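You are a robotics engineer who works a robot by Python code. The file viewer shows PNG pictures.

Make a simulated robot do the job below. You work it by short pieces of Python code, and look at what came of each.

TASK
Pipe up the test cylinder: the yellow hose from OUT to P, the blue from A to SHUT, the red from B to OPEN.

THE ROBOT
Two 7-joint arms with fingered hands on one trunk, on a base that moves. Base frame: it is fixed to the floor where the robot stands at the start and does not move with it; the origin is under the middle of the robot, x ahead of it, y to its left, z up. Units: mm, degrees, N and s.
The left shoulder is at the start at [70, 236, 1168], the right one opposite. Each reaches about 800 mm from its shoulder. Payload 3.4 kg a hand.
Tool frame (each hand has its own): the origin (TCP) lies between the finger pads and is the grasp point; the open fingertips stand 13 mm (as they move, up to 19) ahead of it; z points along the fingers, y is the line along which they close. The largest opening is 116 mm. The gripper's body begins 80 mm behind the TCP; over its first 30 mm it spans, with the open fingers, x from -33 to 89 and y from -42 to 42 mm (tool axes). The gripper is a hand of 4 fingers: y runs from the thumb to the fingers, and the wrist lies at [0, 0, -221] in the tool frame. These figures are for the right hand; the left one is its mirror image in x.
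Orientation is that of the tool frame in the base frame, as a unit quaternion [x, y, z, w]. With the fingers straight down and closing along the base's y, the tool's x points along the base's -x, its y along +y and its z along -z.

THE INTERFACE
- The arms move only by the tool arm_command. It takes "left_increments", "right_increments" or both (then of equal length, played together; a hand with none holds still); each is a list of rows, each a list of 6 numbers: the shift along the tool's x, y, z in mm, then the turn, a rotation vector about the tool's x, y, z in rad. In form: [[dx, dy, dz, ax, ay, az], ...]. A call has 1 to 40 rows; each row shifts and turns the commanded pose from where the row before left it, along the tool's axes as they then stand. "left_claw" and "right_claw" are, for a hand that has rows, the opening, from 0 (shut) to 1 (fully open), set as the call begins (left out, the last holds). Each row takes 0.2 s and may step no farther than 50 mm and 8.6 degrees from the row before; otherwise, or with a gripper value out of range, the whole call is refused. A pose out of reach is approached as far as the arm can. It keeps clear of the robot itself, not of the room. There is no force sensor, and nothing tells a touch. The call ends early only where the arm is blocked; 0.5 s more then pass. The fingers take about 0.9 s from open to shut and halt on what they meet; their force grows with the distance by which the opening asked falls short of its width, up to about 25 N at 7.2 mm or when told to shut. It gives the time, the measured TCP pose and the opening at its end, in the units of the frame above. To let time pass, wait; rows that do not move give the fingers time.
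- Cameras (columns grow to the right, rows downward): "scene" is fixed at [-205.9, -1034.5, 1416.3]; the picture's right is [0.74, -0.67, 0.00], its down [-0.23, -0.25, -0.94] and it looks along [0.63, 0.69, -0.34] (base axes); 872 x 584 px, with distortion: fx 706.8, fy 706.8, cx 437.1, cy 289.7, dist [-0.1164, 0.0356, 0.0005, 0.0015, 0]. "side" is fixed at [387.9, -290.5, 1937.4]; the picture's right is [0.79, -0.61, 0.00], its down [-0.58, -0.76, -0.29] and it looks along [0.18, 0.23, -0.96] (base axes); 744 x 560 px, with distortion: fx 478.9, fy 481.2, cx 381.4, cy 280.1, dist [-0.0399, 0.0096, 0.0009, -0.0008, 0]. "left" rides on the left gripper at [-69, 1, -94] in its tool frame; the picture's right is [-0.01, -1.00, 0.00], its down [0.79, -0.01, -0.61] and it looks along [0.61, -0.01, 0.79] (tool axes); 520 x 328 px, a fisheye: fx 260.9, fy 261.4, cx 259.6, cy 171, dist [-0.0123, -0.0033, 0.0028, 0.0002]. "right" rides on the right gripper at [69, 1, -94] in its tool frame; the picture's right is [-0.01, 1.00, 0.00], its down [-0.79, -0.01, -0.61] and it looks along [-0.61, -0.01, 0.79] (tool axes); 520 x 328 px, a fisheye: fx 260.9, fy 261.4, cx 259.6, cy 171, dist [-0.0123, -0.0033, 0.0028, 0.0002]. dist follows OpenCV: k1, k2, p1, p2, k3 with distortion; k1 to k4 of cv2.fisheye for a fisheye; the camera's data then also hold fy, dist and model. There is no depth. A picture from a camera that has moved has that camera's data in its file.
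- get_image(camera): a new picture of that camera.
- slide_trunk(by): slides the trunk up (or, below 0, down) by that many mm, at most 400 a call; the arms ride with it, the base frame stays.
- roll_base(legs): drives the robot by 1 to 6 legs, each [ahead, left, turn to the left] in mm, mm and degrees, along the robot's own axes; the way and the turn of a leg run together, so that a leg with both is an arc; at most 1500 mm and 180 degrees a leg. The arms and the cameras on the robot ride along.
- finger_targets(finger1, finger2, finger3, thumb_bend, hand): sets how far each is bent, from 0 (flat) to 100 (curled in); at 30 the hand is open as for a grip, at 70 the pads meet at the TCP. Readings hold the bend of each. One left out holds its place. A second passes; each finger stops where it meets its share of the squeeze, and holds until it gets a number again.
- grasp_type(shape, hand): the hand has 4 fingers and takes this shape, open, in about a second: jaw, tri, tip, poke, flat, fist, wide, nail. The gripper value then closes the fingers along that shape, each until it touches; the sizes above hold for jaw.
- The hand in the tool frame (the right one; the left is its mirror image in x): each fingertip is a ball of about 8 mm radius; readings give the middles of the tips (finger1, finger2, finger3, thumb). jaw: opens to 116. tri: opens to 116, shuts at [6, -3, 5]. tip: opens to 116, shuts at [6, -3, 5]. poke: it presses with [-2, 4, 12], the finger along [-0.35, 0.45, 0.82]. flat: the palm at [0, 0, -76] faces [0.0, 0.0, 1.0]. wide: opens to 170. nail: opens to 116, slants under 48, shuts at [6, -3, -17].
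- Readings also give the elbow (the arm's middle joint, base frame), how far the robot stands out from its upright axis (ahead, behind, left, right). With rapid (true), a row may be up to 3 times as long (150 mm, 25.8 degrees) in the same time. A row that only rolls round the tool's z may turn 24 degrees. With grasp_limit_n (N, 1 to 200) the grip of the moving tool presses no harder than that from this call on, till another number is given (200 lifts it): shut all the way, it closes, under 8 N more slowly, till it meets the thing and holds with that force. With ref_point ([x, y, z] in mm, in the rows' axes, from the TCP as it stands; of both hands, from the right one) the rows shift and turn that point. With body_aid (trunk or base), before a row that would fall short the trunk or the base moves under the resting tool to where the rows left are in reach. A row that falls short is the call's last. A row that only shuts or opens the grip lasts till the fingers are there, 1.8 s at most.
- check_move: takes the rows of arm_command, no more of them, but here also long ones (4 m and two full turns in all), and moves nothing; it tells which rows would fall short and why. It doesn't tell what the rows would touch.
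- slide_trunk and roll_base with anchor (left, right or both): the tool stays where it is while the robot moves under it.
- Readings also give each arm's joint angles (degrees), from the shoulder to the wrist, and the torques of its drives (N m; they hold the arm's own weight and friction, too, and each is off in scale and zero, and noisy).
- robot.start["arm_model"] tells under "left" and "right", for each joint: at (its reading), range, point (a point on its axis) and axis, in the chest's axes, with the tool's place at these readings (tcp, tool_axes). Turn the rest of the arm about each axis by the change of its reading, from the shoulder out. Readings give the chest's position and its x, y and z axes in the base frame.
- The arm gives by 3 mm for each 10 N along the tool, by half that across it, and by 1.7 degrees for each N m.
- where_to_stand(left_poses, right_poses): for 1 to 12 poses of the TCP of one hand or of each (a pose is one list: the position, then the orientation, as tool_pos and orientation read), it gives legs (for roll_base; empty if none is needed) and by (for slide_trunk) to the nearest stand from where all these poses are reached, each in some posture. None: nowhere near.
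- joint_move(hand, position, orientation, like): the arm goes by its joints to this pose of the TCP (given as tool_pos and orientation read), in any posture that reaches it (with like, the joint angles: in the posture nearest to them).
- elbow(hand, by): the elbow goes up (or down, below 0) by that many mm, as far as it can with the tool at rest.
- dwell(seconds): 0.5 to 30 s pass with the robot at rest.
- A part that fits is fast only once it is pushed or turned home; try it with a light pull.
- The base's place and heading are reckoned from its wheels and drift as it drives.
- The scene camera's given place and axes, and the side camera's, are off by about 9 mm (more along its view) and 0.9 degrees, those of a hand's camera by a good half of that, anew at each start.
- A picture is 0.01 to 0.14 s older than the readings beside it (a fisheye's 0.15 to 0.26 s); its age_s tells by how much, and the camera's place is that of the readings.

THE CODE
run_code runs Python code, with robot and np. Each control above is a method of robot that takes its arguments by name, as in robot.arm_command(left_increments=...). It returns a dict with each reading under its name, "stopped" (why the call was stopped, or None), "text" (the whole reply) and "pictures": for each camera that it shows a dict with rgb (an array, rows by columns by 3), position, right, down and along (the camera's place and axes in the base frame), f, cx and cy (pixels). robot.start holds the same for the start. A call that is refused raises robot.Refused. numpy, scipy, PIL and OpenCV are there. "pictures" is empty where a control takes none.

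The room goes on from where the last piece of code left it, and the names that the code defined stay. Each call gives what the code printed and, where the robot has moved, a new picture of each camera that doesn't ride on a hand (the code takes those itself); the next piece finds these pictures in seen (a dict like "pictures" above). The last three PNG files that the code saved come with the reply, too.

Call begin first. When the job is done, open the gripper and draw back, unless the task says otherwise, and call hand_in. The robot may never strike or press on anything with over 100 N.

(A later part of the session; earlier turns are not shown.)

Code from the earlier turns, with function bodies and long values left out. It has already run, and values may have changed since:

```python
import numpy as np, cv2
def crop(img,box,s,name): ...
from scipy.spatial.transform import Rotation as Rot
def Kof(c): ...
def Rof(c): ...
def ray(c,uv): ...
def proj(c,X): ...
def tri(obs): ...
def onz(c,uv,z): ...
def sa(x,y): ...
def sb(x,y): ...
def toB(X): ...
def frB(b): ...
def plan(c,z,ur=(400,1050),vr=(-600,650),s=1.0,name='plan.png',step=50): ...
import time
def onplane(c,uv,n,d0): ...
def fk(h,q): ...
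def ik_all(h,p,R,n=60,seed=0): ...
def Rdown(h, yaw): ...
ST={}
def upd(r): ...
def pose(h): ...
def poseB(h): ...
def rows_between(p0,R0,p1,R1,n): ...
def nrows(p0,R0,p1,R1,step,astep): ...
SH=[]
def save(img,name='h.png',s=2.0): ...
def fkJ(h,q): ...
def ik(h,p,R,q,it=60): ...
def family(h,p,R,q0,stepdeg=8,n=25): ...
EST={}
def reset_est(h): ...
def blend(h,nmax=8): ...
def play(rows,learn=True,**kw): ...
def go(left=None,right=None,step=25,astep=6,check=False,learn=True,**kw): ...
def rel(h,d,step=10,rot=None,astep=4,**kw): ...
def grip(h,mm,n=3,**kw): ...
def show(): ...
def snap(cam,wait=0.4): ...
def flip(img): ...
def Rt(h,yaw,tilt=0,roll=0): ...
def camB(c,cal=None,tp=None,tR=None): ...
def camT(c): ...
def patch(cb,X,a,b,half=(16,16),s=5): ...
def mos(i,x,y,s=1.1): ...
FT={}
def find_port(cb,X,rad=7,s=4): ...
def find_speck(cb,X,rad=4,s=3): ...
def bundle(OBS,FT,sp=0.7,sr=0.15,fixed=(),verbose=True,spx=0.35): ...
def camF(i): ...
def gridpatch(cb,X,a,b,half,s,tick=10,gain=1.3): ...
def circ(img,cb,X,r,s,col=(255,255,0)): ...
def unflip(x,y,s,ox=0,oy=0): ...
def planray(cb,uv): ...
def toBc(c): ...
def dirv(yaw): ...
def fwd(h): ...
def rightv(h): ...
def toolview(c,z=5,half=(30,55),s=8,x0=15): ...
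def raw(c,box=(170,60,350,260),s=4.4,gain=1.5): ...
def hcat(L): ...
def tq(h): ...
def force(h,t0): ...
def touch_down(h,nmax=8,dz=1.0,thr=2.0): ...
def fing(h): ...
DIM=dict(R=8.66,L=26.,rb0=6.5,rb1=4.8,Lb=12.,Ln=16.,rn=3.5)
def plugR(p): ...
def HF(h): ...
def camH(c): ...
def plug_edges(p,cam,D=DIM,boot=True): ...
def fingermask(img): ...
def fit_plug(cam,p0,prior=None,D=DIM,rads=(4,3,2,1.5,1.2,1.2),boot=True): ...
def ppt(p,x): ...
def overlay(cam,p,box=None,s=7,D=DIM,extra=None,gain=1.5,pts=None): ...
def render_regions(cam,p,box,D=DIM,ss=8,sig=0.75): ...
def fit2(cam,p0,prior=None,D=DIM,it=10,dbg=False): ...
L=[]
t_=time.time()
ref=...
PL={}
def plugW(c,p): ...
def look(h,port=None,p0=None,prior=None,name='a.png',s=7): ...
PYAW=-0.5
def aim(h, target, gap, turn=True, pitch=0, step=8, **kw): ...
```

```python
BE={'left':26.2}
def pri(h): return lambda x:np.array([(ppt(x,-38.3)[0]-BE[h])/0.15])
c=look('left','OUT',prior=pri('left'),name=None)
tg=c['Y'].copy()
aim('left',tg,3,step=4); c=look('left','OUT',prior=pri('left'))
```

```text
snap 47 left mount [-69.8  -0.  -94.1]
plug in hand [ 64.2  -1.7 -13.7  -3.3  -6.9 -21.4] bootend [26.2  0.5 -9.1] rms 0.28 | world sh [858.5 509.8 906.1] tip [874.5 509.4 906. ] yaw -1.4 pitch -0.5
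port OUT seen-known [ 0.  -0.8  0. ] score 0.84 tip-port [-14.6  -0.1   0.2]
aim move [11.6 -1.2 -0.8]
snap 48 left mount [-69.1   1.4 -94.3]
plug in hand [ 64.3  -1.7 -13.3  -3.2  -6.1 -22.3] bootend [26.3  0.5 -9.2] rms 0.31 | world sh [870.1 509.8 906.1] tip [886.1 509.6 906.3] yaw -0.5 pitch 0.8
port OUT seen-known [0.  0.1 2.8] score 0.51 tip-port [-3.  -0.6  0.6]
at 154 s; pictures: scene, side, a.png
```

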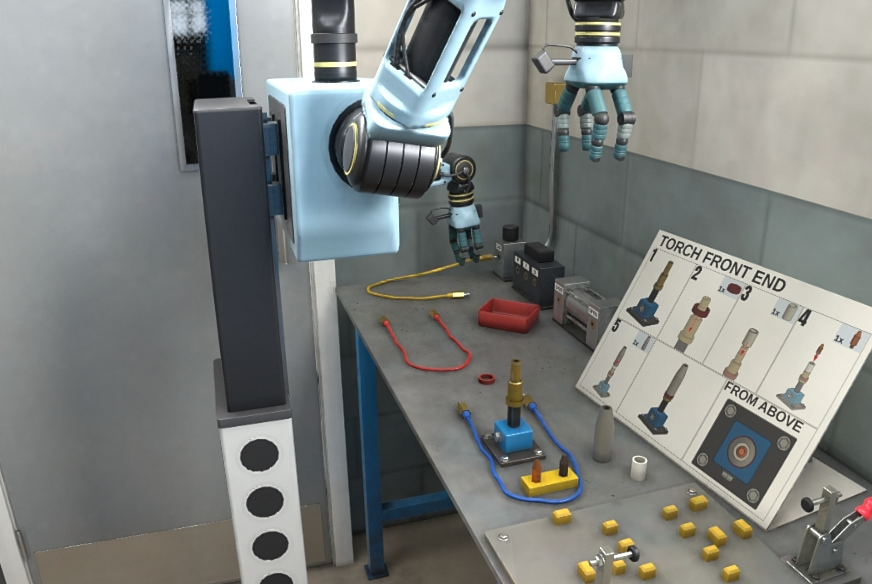

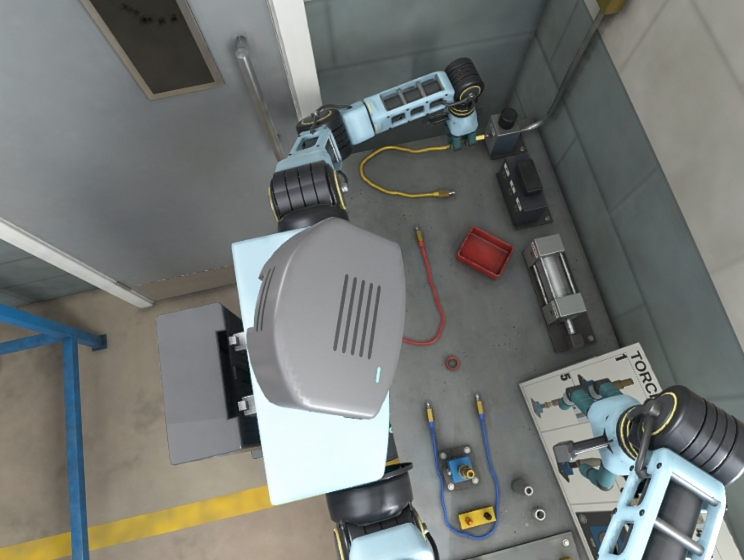

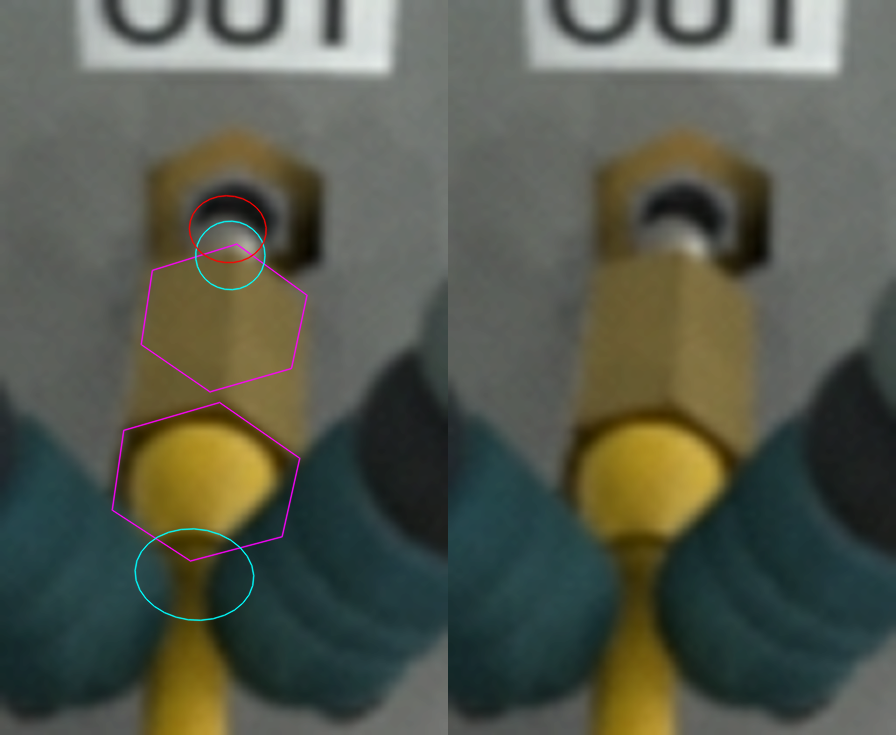

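```python
def feed(h,steps,port=None,t0=None,extra=(0,0,0),name='a.png',fmax=25):
    L=[]
    for k,s_ in enumerate(steps):
        rel(h,dirv(PYAW)*s_+(np.array(extra) if k==0 else 0),step=2,learn=False)
        if t0 is None: t0=tq(h)
        c=snap(h,0.3); cam=camH(c); p,info=fit2(cam,PL[h],prior=pri(h),it=7); PL[h]=p; sh,d,yw,pt=plugW(c,p); f=force(h,t0)
        print('  cmd',EST[h]['p'],'meas-cmd',poseB(h)[0]-EST[h]['p'],'plug',p,'sh',sh,'yw %.1f pt %.1f'%(yw,pt),'F',f,'op',ST[h+'_opening'])
        x0,y0=(232,112) ; L.append(flip(np.clip(cv2.resize(c['rgb'][175:305,232:292],None,fx=5,fy=5,interpolation=cv2.INTER_CUBIC)*1.6,0,255).astype(np.uint8)))
        if f[0]<-fmax: break
    save(hcat(L),name,1); return t0
T0=feed('left',[2,3,3,3],extra=(0,0,0.4))
```

```text
snap 49 left mount [-69.4   1.  -94.2]
  cmd [806.6 508.3 912. ] meas-cmd [-0.2 -0.7 -0.2] plug [ 64.3  -1.7 -13.3  -3.2  -6.2 -22. ] sh [872.  509.8 906.5] yw -0.5 pt 0.7 F [0. 0. 0.] op 0.0
snap 50 left mount [-68.5   1.4 -94.8]
  cmd [809.6 508.3 912. ] meas-cmd [-1.1  0.5 -0.9] plug [ 64.1  -1.7 -13.5  -3.5  -6.8 -22.2] sh [874.9 509.7 906.3] yw -0.7 pt 0.0 F [-2.5  0.5  0.9] op 0.0
snap 51 left mount [-69.6   2.4 -94.9]
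  cmd [812.6 508.3 912. ] meas-cmd [-1.3  0.8 -0.2] plug [ 64.2  -2.2 -12.7  -4.   -5.2 -20.9] sh [878.  509.2 907.1] yw -1.2 pt 1.7 F [-4.4  0.4  0.4] op 0.0
snap 52 left mount [-68.8   2.8 -93.8]
  cmd [815.6 508.3 912. ] meas-cmd [-3.4  2.   0.1] plug [ 64.1  -2.  -13.3  -3.9  -5.8 -20.1] sh [880.9 509.4 906.5] yw -1.1 pt 1.1 F [-7.7  0.7  1.2] op 0.0
at 159 s; pictures: scene, side, a.png
```

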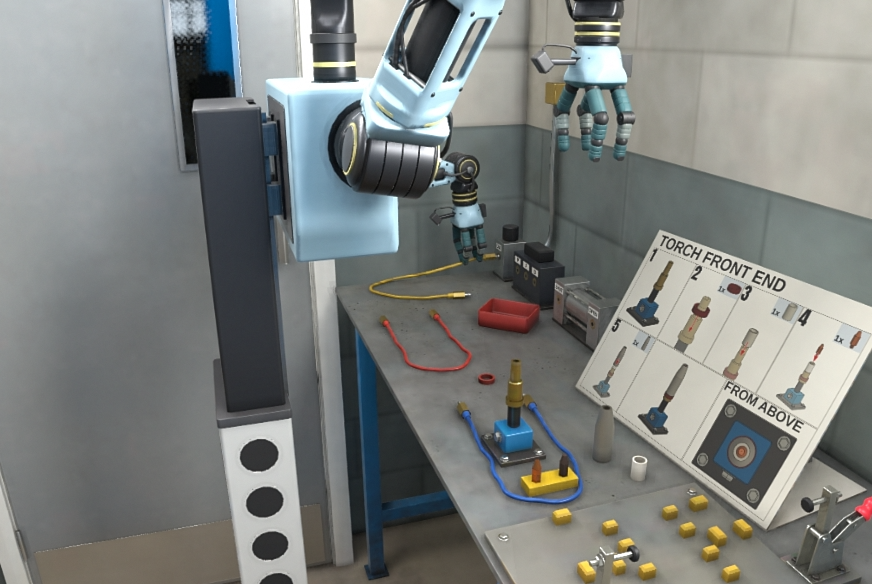

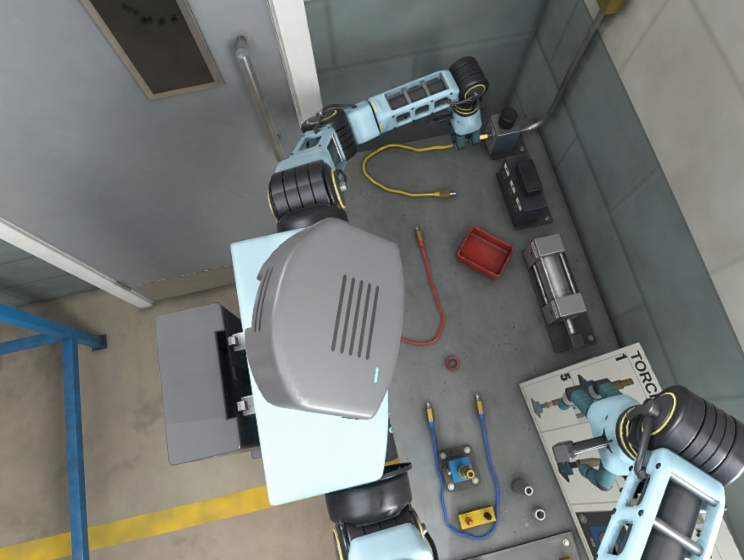

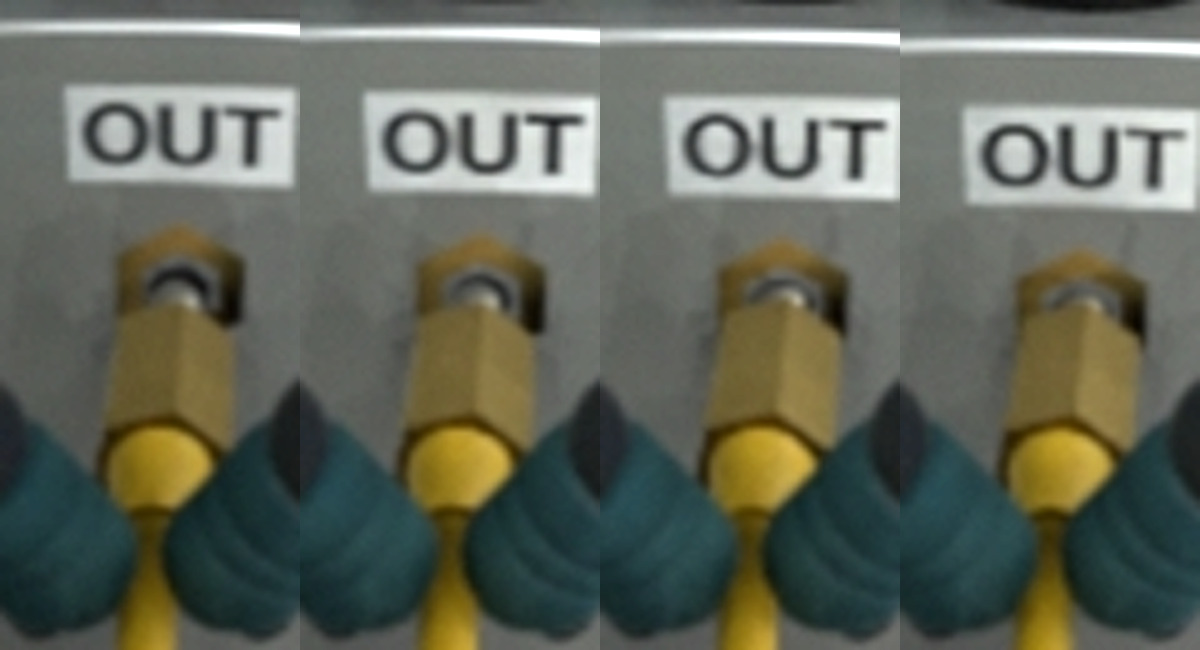

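```python
TPL={}
def set_tpl(port,c,Y=None):
    Y=c['Y'] if Y is None else Y
    im=patch(camB(c),Y+[0,0,18],(0,-1,0),(0,0,-1),half=(19,11),s=4)[0]; TPL[port]=im[...,0].astype(np.float32)
def port_by_label(c,port,cb=None):
    cb=cb or camB(c); X=FT[port]; im=patch(cb,X+[0,0,18],(0,-1,0),(0,0,-1),half=(29,23),s=4)[0][...,0].astype(np.float32)
    r=cv2.matchTemplate(im,TPL[port],cv2.TM_CCOEFF_NORMED); y,x=np.unravel_index(np.argmax(r[1:-1,1:-1]),(r.shape[0]-2,r.shape[1]-2)); y+=1;x+=1
    dx=0.5*(r[y,x-1]-r[y,x+1])/(r[y,x-1]-2*r[y,x]+r[y,x+1]); dy=0.5*(r[y-1,x]-r[y+1,x])/(r[y-1,x]-2*r[y,x]+r[y+1,x])
    return X+np.array([0,-((x+dx)/4-10),-((y+dy)/4-12)]),r[y,x]
def gap_of(c,p,port):
    Y,sc=port_by_label(c,port); sh,d,_,_=plugW(c,p); cb=camB(c); o=cb['position']; r=(Y-o)/np.linalg.norm(Y-o)
    t=np.linalg.lstsq(np.c_[d,-r],o-sh,rcond=None)[0]; return t[0],Y,sc
set_tpl('OUT',SH[47])
def feed(h,steps,port=None,t0=None,extra=(0,0,0),name='a.png',fmax=30):
    L=[]
    for k,s_ in enumerate(steps):
        rel(h,dirv(PYAW)*s_+(np.array(extra) if k==0 else 0),step=2,learn=False)
        if t0 is None: t0=tq(h)
        c=snap(h,0.3); cam=camH(c); p,info=fit2(cam,PL[h],prior=pri(h),it=7); PL[h]=p; sh,d,yw,pt=plugW(c,p); f=force(h,t0); g,Y,sc=gap_of(c,p,port)
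        print('  cmd',EST[h]['p'],'m-c',poseB(h)[0]-EST[h]['p'],'plug',p,'yw %.1f pt %.1f'%(yw,pt),'F',f,'gap %.1f'%g,Y-FT[port],'%.2f'%sc,'op',ST[h+'_opening'])
        L.append(flip(np.clip(cv2.resize(c['rgb'][175:305,232:292],None,fx=5,fy=5,interpolation=cv2.INTER_CUBIC)*1.6,0,255).astype(np.uint8)))
        if f[0]<-fmax: break
    save(hcat(L[-5:]),name,1); return t0
for i in (48,49,50,51,52):
    p,_=fit2(camH(SH[i]),PL['left'],prior=pri('left'),it=7); print(i,gap_of(SH[i],p,'OUT'))
feed('left',[2,2,2,2],'OUT',T0);
```

```text
48 (np.float64(20.21446716500666), array([889.1, 510.1, 907.1]), np.float32(0.9844614))
49 (np.float64(17.556212598368553), array([889.1, 510.4, 907.1]), np.float32(0.98528934))
50 (np.float64(15.503526539824069), array([889.1, 510.1, 907.1]), np.float32(0.98275167))
51 (np.float64(11.31611788937944), array([889.1, 509.7, 907.7]), np.float32(0.9746548))
52 (np.float64(9.365412351985604), array([889.1, 509.8, 907.5]), np.float32(0.9652408))
snap 53 left mount [-68.2  -1.4 -94. ]
  cmd [817.6 508.2 912. ] m-c [-1.  -0.3  0. ] plug [ 64.2  -2.2 -12.9  -4.   -5.  -20.3] yw -1.2 pt 1.8 F [-4.9  0.8 -1. ] gap 5.7 [ 0.  -0.7  1.1] 0.97 op 0.0
snap 54 left mount [-68.5  -0.8 -94.2]
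  cmd [819.6 508.2 912. ] m-c [-2.3 -0.6  0.5] plug [ 64.1  -2.2 -13.1  -4.1  -5.2 -20.3] yw -1.3 pt 1.7 F [-7.9  0.7  0.6] gap 4.8 [ 0.  -0.8  1.5] 0.96 op 0.0
snap 55 left mount [-68.9  -0.2 -93.5]
  cmd [821.6 508.2 912. ] m-c [-3.8 -0.5 -0.2] plug [ 64.2  -1.7 -13.7  -3.2  -5.6 -21.1] yw -0.5 pt 1.3 F [-11.1   0.2   0.6] gap 3.9 [ 0.  -0.2  1.6] 0.95 op 0.0
snap 56 left mount [-68.7   0.8 -94.3]
  cmd [823.6 508.2 912. ] m-c [-4.   0.1  0.6] plug [ 64.2  -1.6 -14.   -3.3  -5.9 -22. ] yw -0.6 pt 1.0 F [-12.9   0.9   0.8] gap 3.7 [0.  0.1 2.4] 0.94 op 0.0
at 162 s; pictures: scene, side, a.png
```

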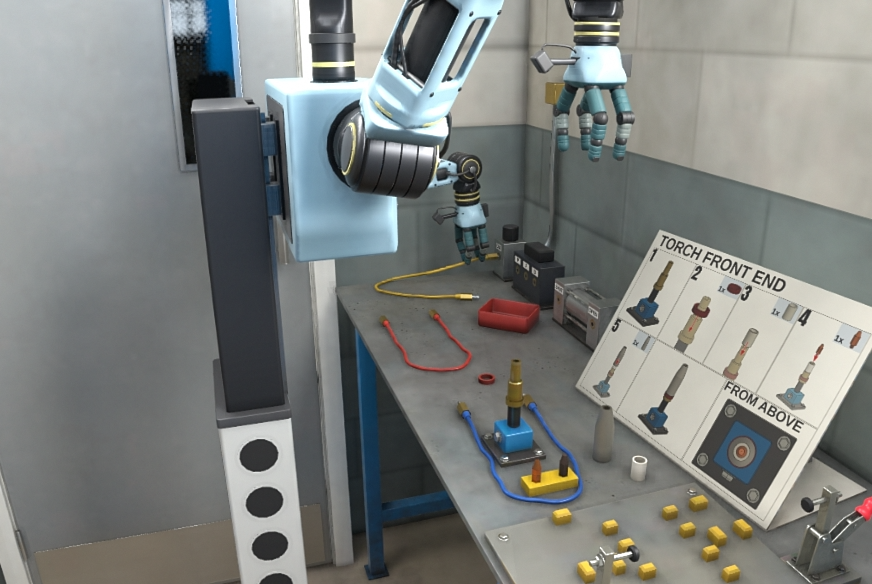

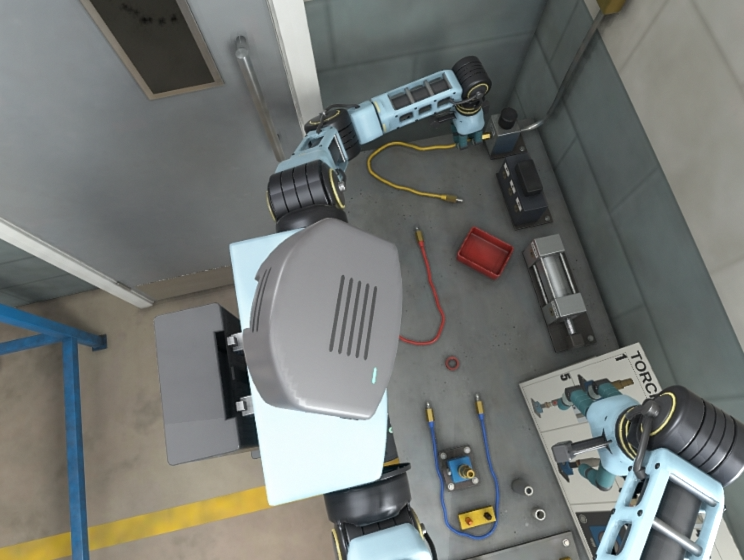

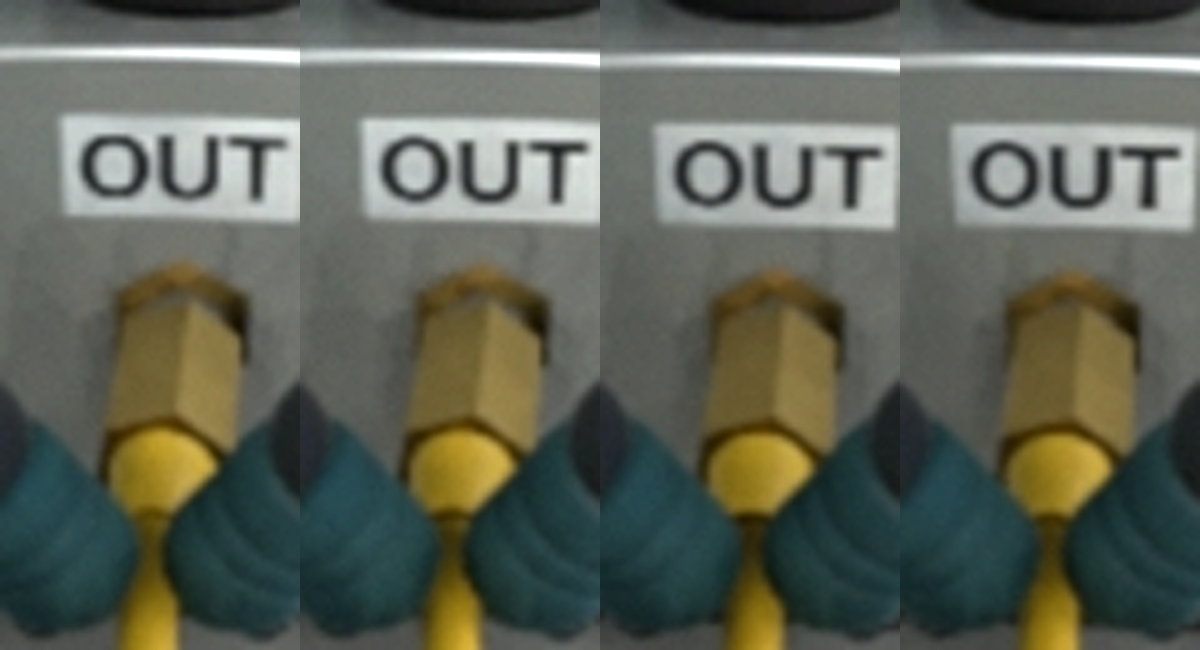

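```python
feed('left',[2,2,2],'OUT',T0,fmax=24); fing('left'); print(ST['left_joint torques'],T0)
```

```text
snap 57 left mount [-70.4  -0.6 -92.5]
  cmd [825.6 508.2 912. ] m-c [-4.6 -1.   1.1] plug [ 64.2  -1.8 -14.   -3.6  -5.2 -21.7] yw -0.8 pt 1.6 F [-14.2   0.5  -0.8] gap 2.3 [ 0.  -0.4  2.7] 0.93 op 0.0
snap 58 left mount [-69.   -0.1 -94.4]
  cmd [827.6 508.2 912. ] m-c [-6.5 -0.4  1.3] plug [ 64.2  -1.6 -14.5  -3.4  -5.7 -22.2] yw -0.6 pt 1.2 F [-19.6   0.3   1.1] gap 2.0 [ 0.  -0.   3.3] 0.92 op 0.0
snap 59 left mount [-70.2   2.  -92.4]
  cmd [829.6 508.1 912. ] m-c [-3.7 -0.1  1.1] plug [ 64.2  -1.4 -14.5  -3.3  -6.1 -22. ] yw -0.5 pt 0.7 F [-15.1   1.1   0.6] gap -0.5 [0.  0.2 3. ] 0.95 op 0.0
left 0.0 [[-19.1, 8.4, 5.0], [19.3, 9.4, 6.1], [19.4, -8.3, 6.1], [-18.3, -7.0, 5.4]] [70.0, 69.0, 69.0, 70.0]
[13.26, 7.6, 4.92, 6.02, 0.38, -2.69, 0.02] [ 7.   9.4  4.3  3.7  0.  -0.1  0. ]
at 164 s; pictures: scene, side, a.png
```

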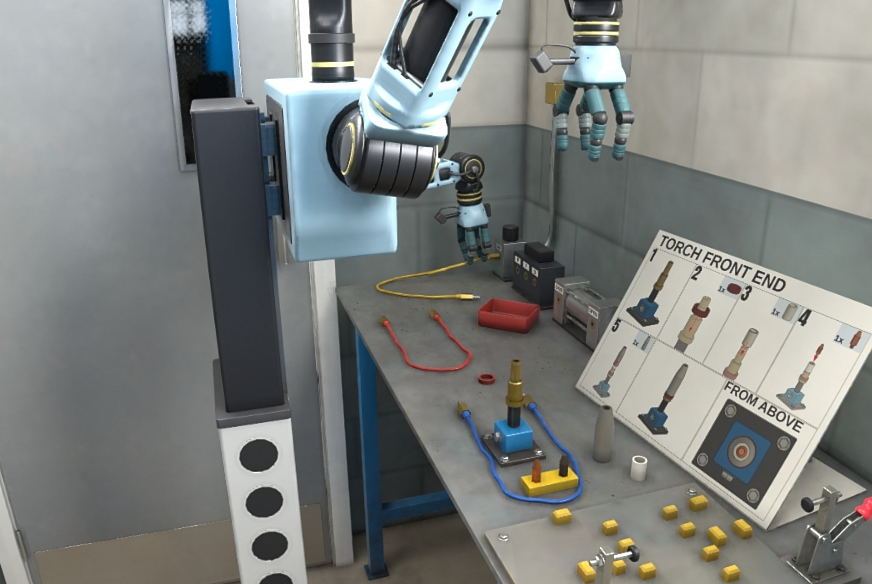

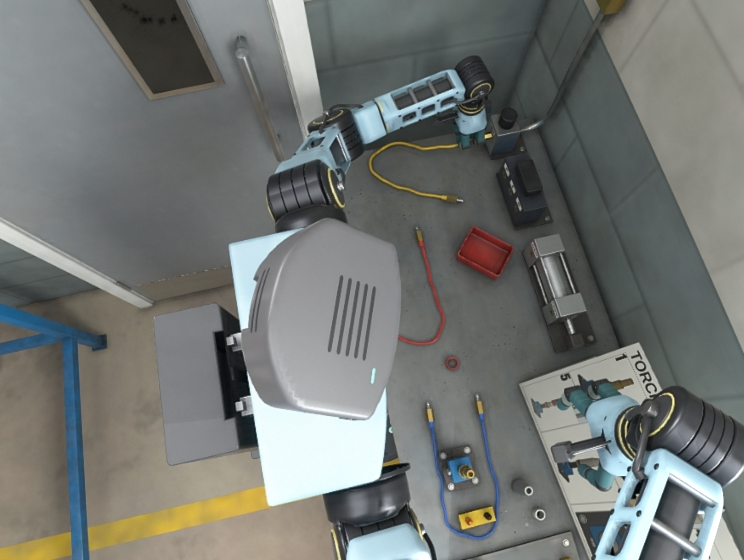

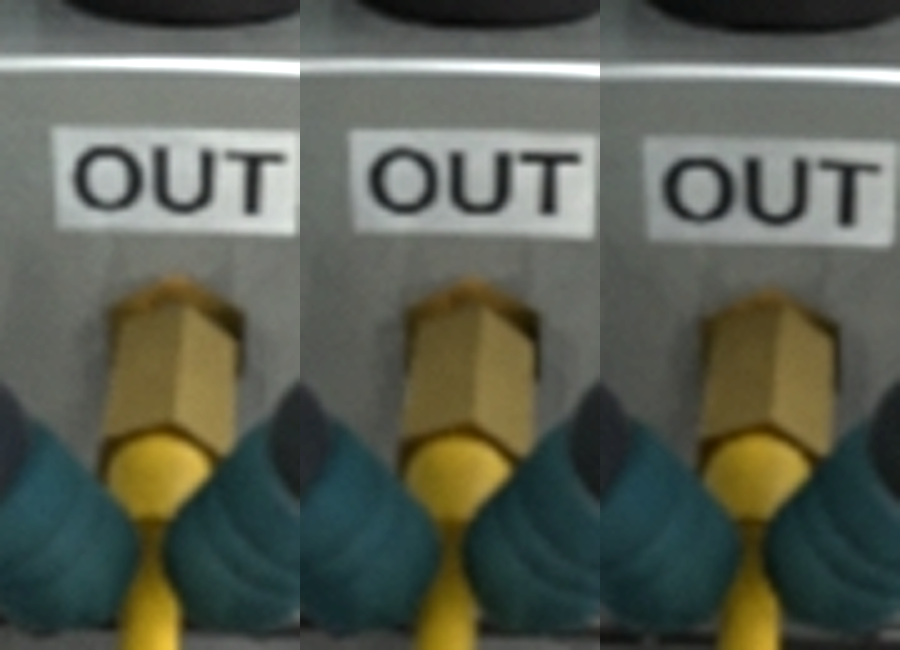

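```python
feed('left',[2.5,-5,-4,-3,-2],'OUT',T0,fmax=28); fing('left')
```

```text
snap 60 left mount [-70.1   2.3 -92.4]
  cmd [832.1 508.1 912. ] m-c [-5.9  0.1  1.2] plug [ 64.1  -1.5 -15.   -3.3  -6.8 -22.7] yw -0.5 pt 0.1 F [-17.8   0.8  -0.1] gap -1.1 [0.  0.  3.6] 0.92 op 0.0
snap 61 left mount [-70.4   2.1 -92.2]
  cmd [827.1 508.2 912. ] m-c [-1.5 -0.2  1.2] plug [ 64.2  -1.5 -15.   -3.2  -6.9 -21.9] yw -0.5 pt -0.0 F [-10.    1.4  -0.8] gap 0.0 [0.  0.2 1.3] 0.96 op 0.0
snap 62 left mount [-67.5  -0.3 -93.8]
  cmd [823.1 508.2 912. ] m-c [-0.4 -1.2 -0.1] plug [ 64.2  -1.3 -14.2  -3.   -7.5 -22.5] yw -0.2 pt -0.7 F [-1.2  0.6 -0.1] gap 0.8 [0.  0.6 0.1] 0.96 op 0.0
snap 63 left mount [-67.9   0.3 -93.1]
  cmd [820.1 508.2 912. ] m-c [ 2.8 -0.8  1.1] plug [ 64.2  -1.3 -13.9  -2.7  -7.4 -21.4] yw 0.1 pt -0.5 F [ 4.   0.8 -0.5] gap 1.5 [ 0.   0.6 -1.1] 0.95 op 0.0
snap 64 left mount [-69.8   1.2 -94.3]
  cmd [818.1 508.2 912. ] m-c [ 3.9 -0.4 -0.1] plug [ 64.1  -1.6 -13.7  -2.9  -7.8 -22.1] yw -0.1 pt -0.9 F [ 8.6  1.  -0.4] gap 2.1 [ 0.   0.5 -1.9] 0.93 op 0.0
left 0.0 [[-19.1, 8.4, 5.0], [20.2, 8.6, 6.0], [19.4, -8.3, 6.1], [-18.3, -7.0, 5.4]] [70.0, 69.0, 69.0, 70.0]
at 168 s; pictures: scene, side, a.png
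```

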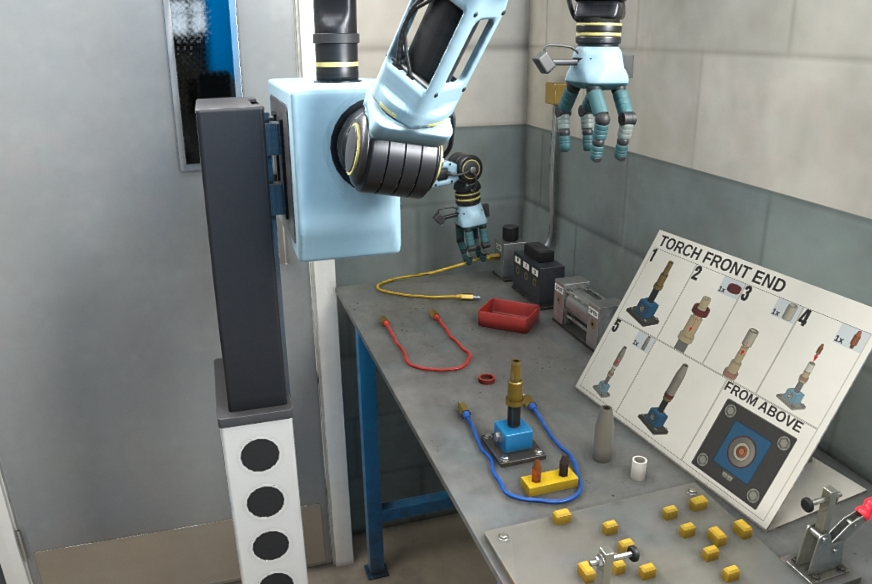

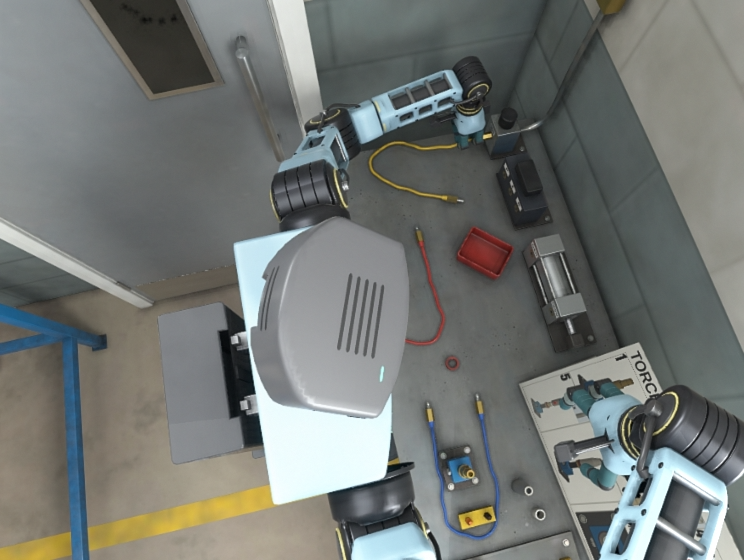

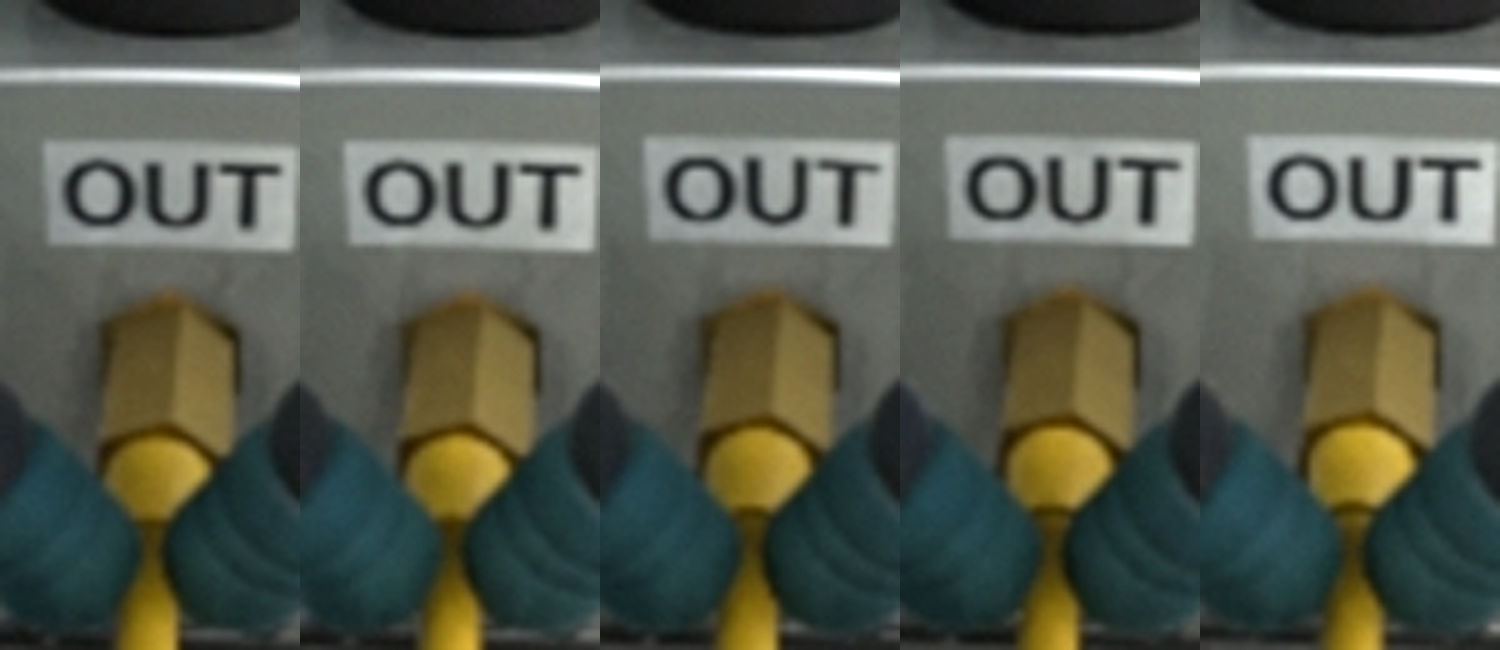

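```python
rel('left',dirv(PYAW)*4.8,step=3,learn=False)
grip('left',26,n=4,learn=False)
c=snap('left'); 
rel('left',(-5,0,35),step=10)
go(left=((790,440,945),Rt('left',-10)),step=15,left_claw=0.5); c1=snap('left'); show()
save(hcat([raw(c,box=(200,0,320,160),s=4),np.clip(cv2.resize(flip(c1['rgb']),None,fx=2,fy=2,interpolation=cv2.INTER_CUBIC)*1.4,0,255).astype(np.uint8)]),'a.png',1)
```

```text
snap 65 left mount [-69.6   1.3 -93.8]
snap 66 left mount [-68.4   1.5 -95. ]
left est [789.9 440.  945. ] meas-est [-0.7 -0.2 -0.1] x [0.985, -0.171, 0.001] z [0.001, 0.004, -1.0] op 57.6 elb [ 485.9  451.3 1123.6] q [9.1, 52.7, -3.1, 96.9, -126.5, 100.6, 87.3]
right est [ 735.6 -173.3 1276.4] meas-est [-0.1 -0.1 -0. ] x [-1.0, -0.007, 0.002] z [-0.002, -0.0, -1.0] op 69.4 elb [ 504.2 -372.7 1518. ] q [-10.6, 146.5, 37.4, 112.3, -33.2, 81.8, 133.2]
chest [ 366.    -0.6 1287.7] t 173.5
at 173 s; pictures: scene, side, a.png
```

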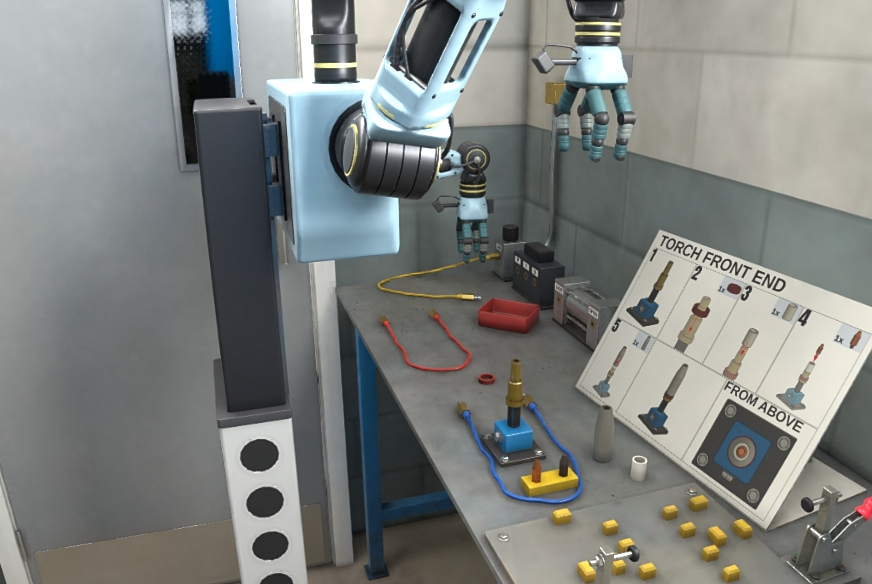

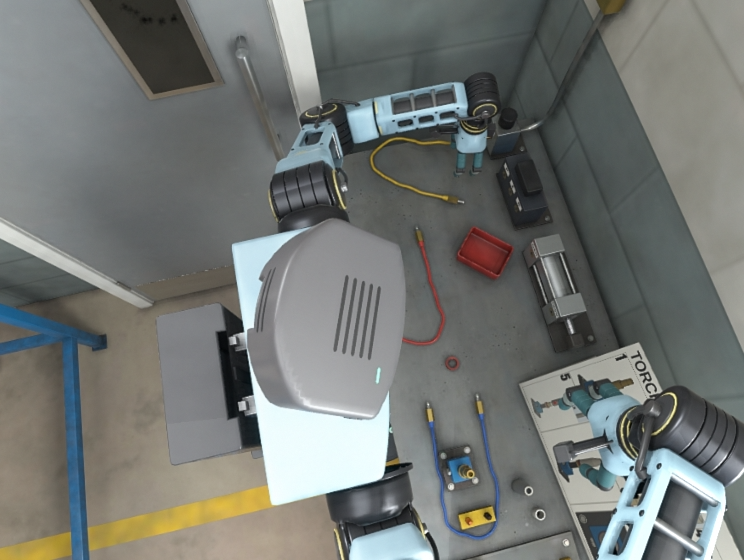

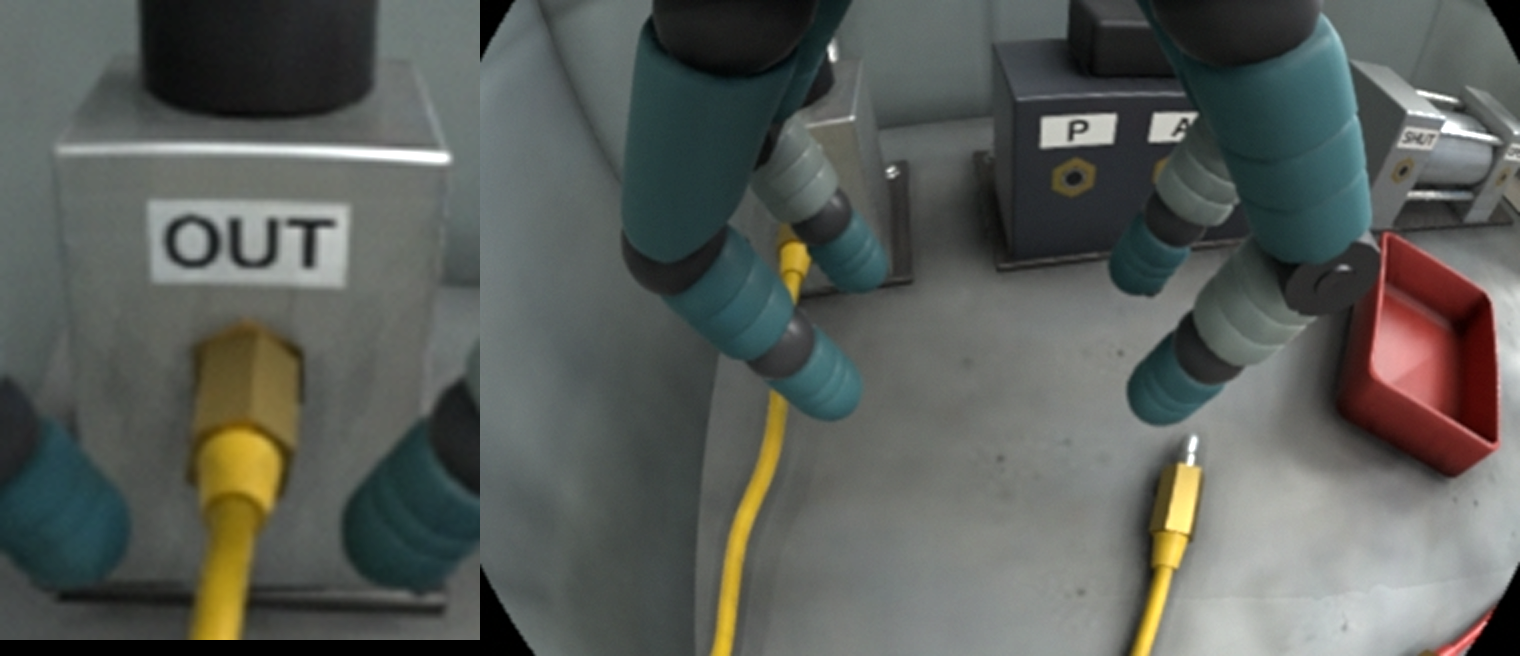

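```python
a=onz(camB(c1),unflip(713,437,2),858.5); b=onz(camB(c1),unflip(683,568,2),858.5); yaw=np.degrees(np.arctan2(*(a-b)[1::-1])); print(a,b,yaw,np.linalg.norm(a-b))
go(left=((790,440,975),None))
upd(robot.roll_base(legs=[[0,-70,0]])); reset_est('left'); reset_est('right'); show()
go(left=((790,370,940),Rt('left',0)),left_claw=0.8); c2=snap('left')
go(left=((800,300,960),Rt('left',0))); c3=snap('left'); show()
for c in (c2,c3):
    for k in ('P','A','B','SHUT'):
        uv,sc,Y=find_port(camB(c),FT[k],rad=9); print(c['id'],k,round(sc,2),Y-FT[k])
    print(find_speck(camB(c),FT['s1'],rad=8)[1:],FT['s1'])
save(np.vstack([flip(c2['rgb']),flip(c3['rgb'])]),'a.png',1.8)
```

```text
[783.7 362.8 858.5] [736.4 390.1 858.5] -30.020529170181064 54.5767344934943
left est [789.8 369.8 974.6] meas-est [0. 0. 0.] x [0.985, -0.171, -0.001] z [-0.0, 0.002, -1.0] op 57.6 elb [ 490.5  397.9 1150.4] q [11.4, 58.6, -5.4, 99.0, -119.9, 101.3, 90.6]
right est [ 735.7 -241.5 1275.5] meas-est [0. 0. 0.] x [-1.0, -0.007, 0.002] z [-0.002, -0.002, -1.0] op 69.4 elb [ 500.1 -441.5 1518.3] q [-10.6, 146.5, 37.4, 112.4, -33.2, 81.8, 133.2]
chest [ 367.1  -68.7 1288.7] t 176.2
snap 67 left mount [-69.7   0.3 -95. ]
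snap 68 left mount [-69.   -0.8 -94.9]
left est [800.2 299.7 959.8] meas-est [ 0.4 -0.5 -0.3] x [1.0, 0.004, 0.005] z [0.005, 0.003, -1.0] op 91.7 elb [ 504.2  378.1 1132.4] q [16.6, 52.8, -14.7, 103.8, -124.1, 102.4, 110.2]
right est [ 735.7 -243.3 1275.6] meas-est [ 0.  -0.9  0.1] x [-1.0, -0.007, 0.002] z [-0.002, -0.0, -1.0] op 69.4 elb [ 501.4 -443.8 1517.7] q [-10.5, 146.5, 37.4, 112.3, -33.1, 81.9, 133.2]
chest [ 366.8  -71.8 1287.3] t 178.3
67 P 0.96 [ 0.   2.5 -2.6]
67 A 0.96 [ 0.   2.6 -1.9]
67 B 0.87 [ 0.   3.1 -1.3]
67 SHUT 0.23 [  0.   -4.7 -11.8]
(np.float32(12.359512), array([833.4, 382.1, 851. ])) [834.8 381.1 851. ]
68 P 0.51 [ 0.  -0.5 -5.7]
68 A 0.96 [ 0.  -1.6  0.5]
68 B 0.94 [ 0.  -1.2  0.5]
68 SHUT 0.67 [ 0.  -0.7  1.6]
(np.float32(12.307167), array([835.4, 379.4, 851. ])) [834.8 381.1 851. ]
at 178 s; pictures: scene, side, a.png
```

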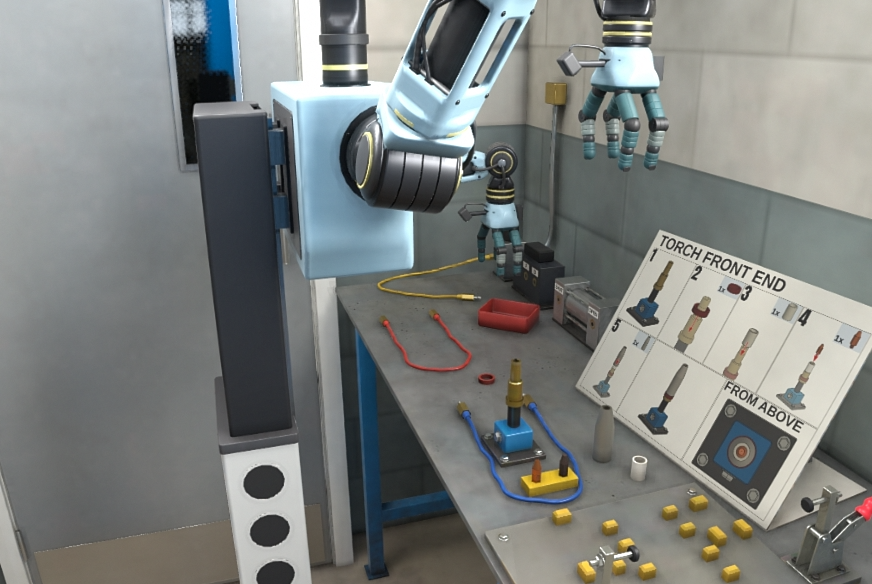

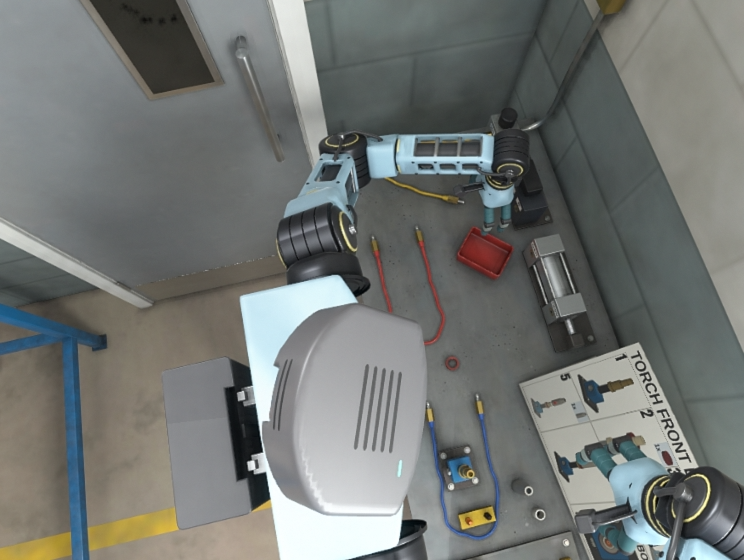

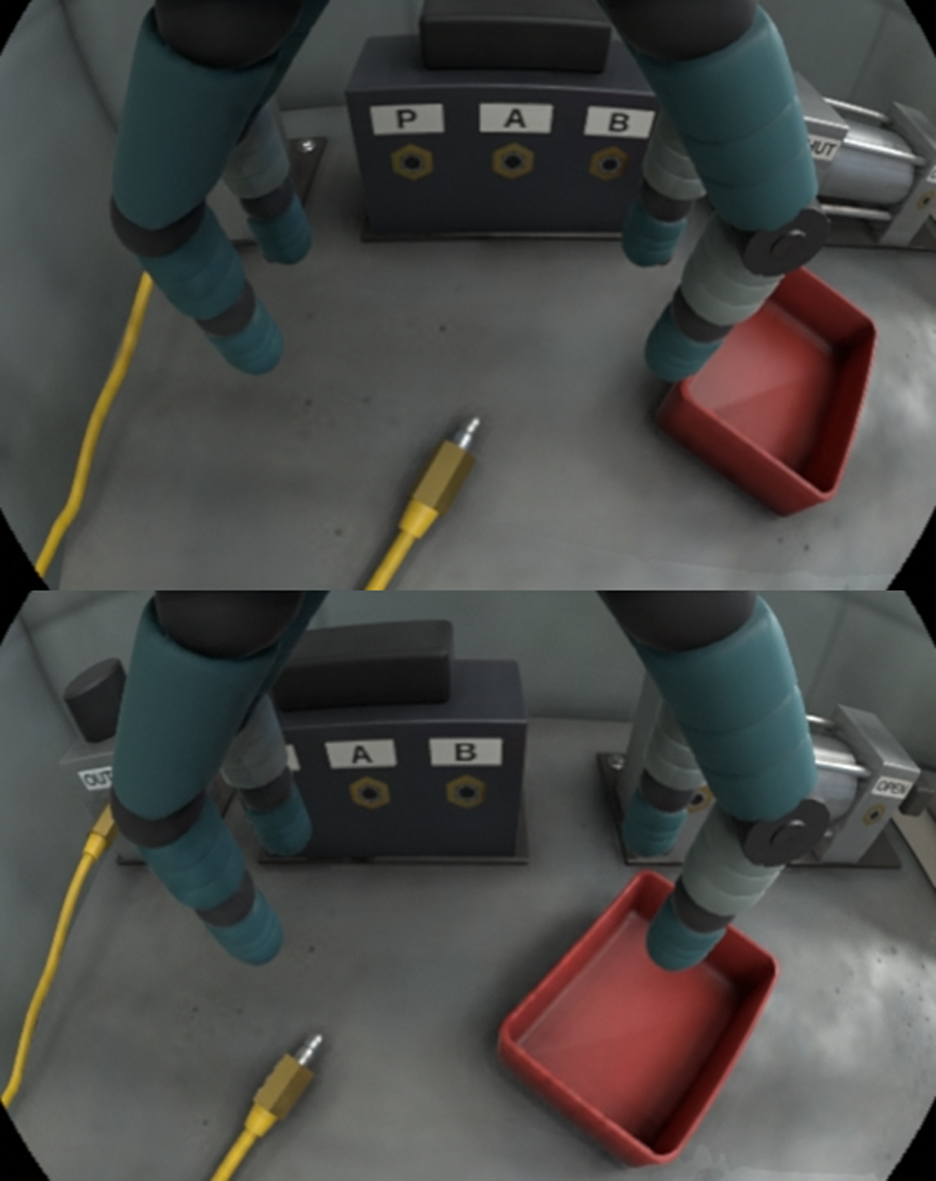

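```python
ZB=858.3
def plug_on_bench(h,sh,yaw,name='a.png',rolls=(0,30)):
    c=snap(h); M=c['tR']@HF(h); cam=camH(c); q=M.T@(np.array([sh[0],sh[1],ZB])-c['tp']); d=M.T@dirv(yaw); best=None
    def prior(x):
        s_,d_,yw,pt=plugW(c,x); return np.array([(s_[2]-ZB)/0.5,pt/1.0])
    for r0 in rolls:
        p,info=fit2(cam,[*q,np.degrees(np.arctan2(d[1],d[0])),np.degrees(np.arcsin(d[2])),r0],prior=prior,it=12)
        if best is None or info['rms']<best[1]['rms']: best=(p,info)
    p,info=best; s_,d_,yw,pt=plugW(c,p); PL[h]=p; print('plug',p,'bootend',ppt(p,-38.3),'world',s_,'yaw %.1f pt %.1f rms %.2f'%(yw,pt,info['rms']))
    if name: save(hcat([overlay(cam,p,s=6),raw(c,box=(110,20,410,328),s=2.2)]),name,1)
    return s_,yw,c
def hover(h,sh,yaw,z,back=64.3,**kw):
    t=np.array([sh[0],sh[1],z])-back*dirv(yaw); return go(**{h:(t,Rt(h,yaw))},**kw)
sh=a-16*dirv(yaw)
hover('left',sh,yaw,915,left_claw=28/116); hover('left',sh,yaw,885,step=10); show()
sh,yaw,c=plug_on_bench('left',sh,yaw)
```

```text
left est [714.1 402.9 884.9] meas-est [-0.3 -0.3 -0.3] x [0.864, -0.503, 0.002] z [0.002, -0.0, -1.0] op 26.8 elb [ 415.7  417.3 1182.6] q [-23.0, 67.3, 6.7, 102.0, -114.7, 78.0, 68.2]
right est [ 735.7 -243.5 1275.7] meas-est [-0.1 -0.3  0.1] x [-1.0, -0.007, 0.002] z [-0.002, -0.0, -1.0] op 69.4 elb [ 505.5 -443.7 1517.3] q [-10.6, 146.6, 37.4, 112.2, -33.1, 81.9, 133.2]
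chest [ 367.6  -70.4 1287.4] t 181.4
snap 69 left mount [-67.5   0.8 -95.4]
plug [ 65.3   1.1 -27.1   0.8   0.9   1.8] bootend [ 27.    0.5 -27.6] world [771.1 371.1 857.9] yaw -29.2 pt 0.9 rms 0.49
at 181 s; pictures: scene, side, a.png
```

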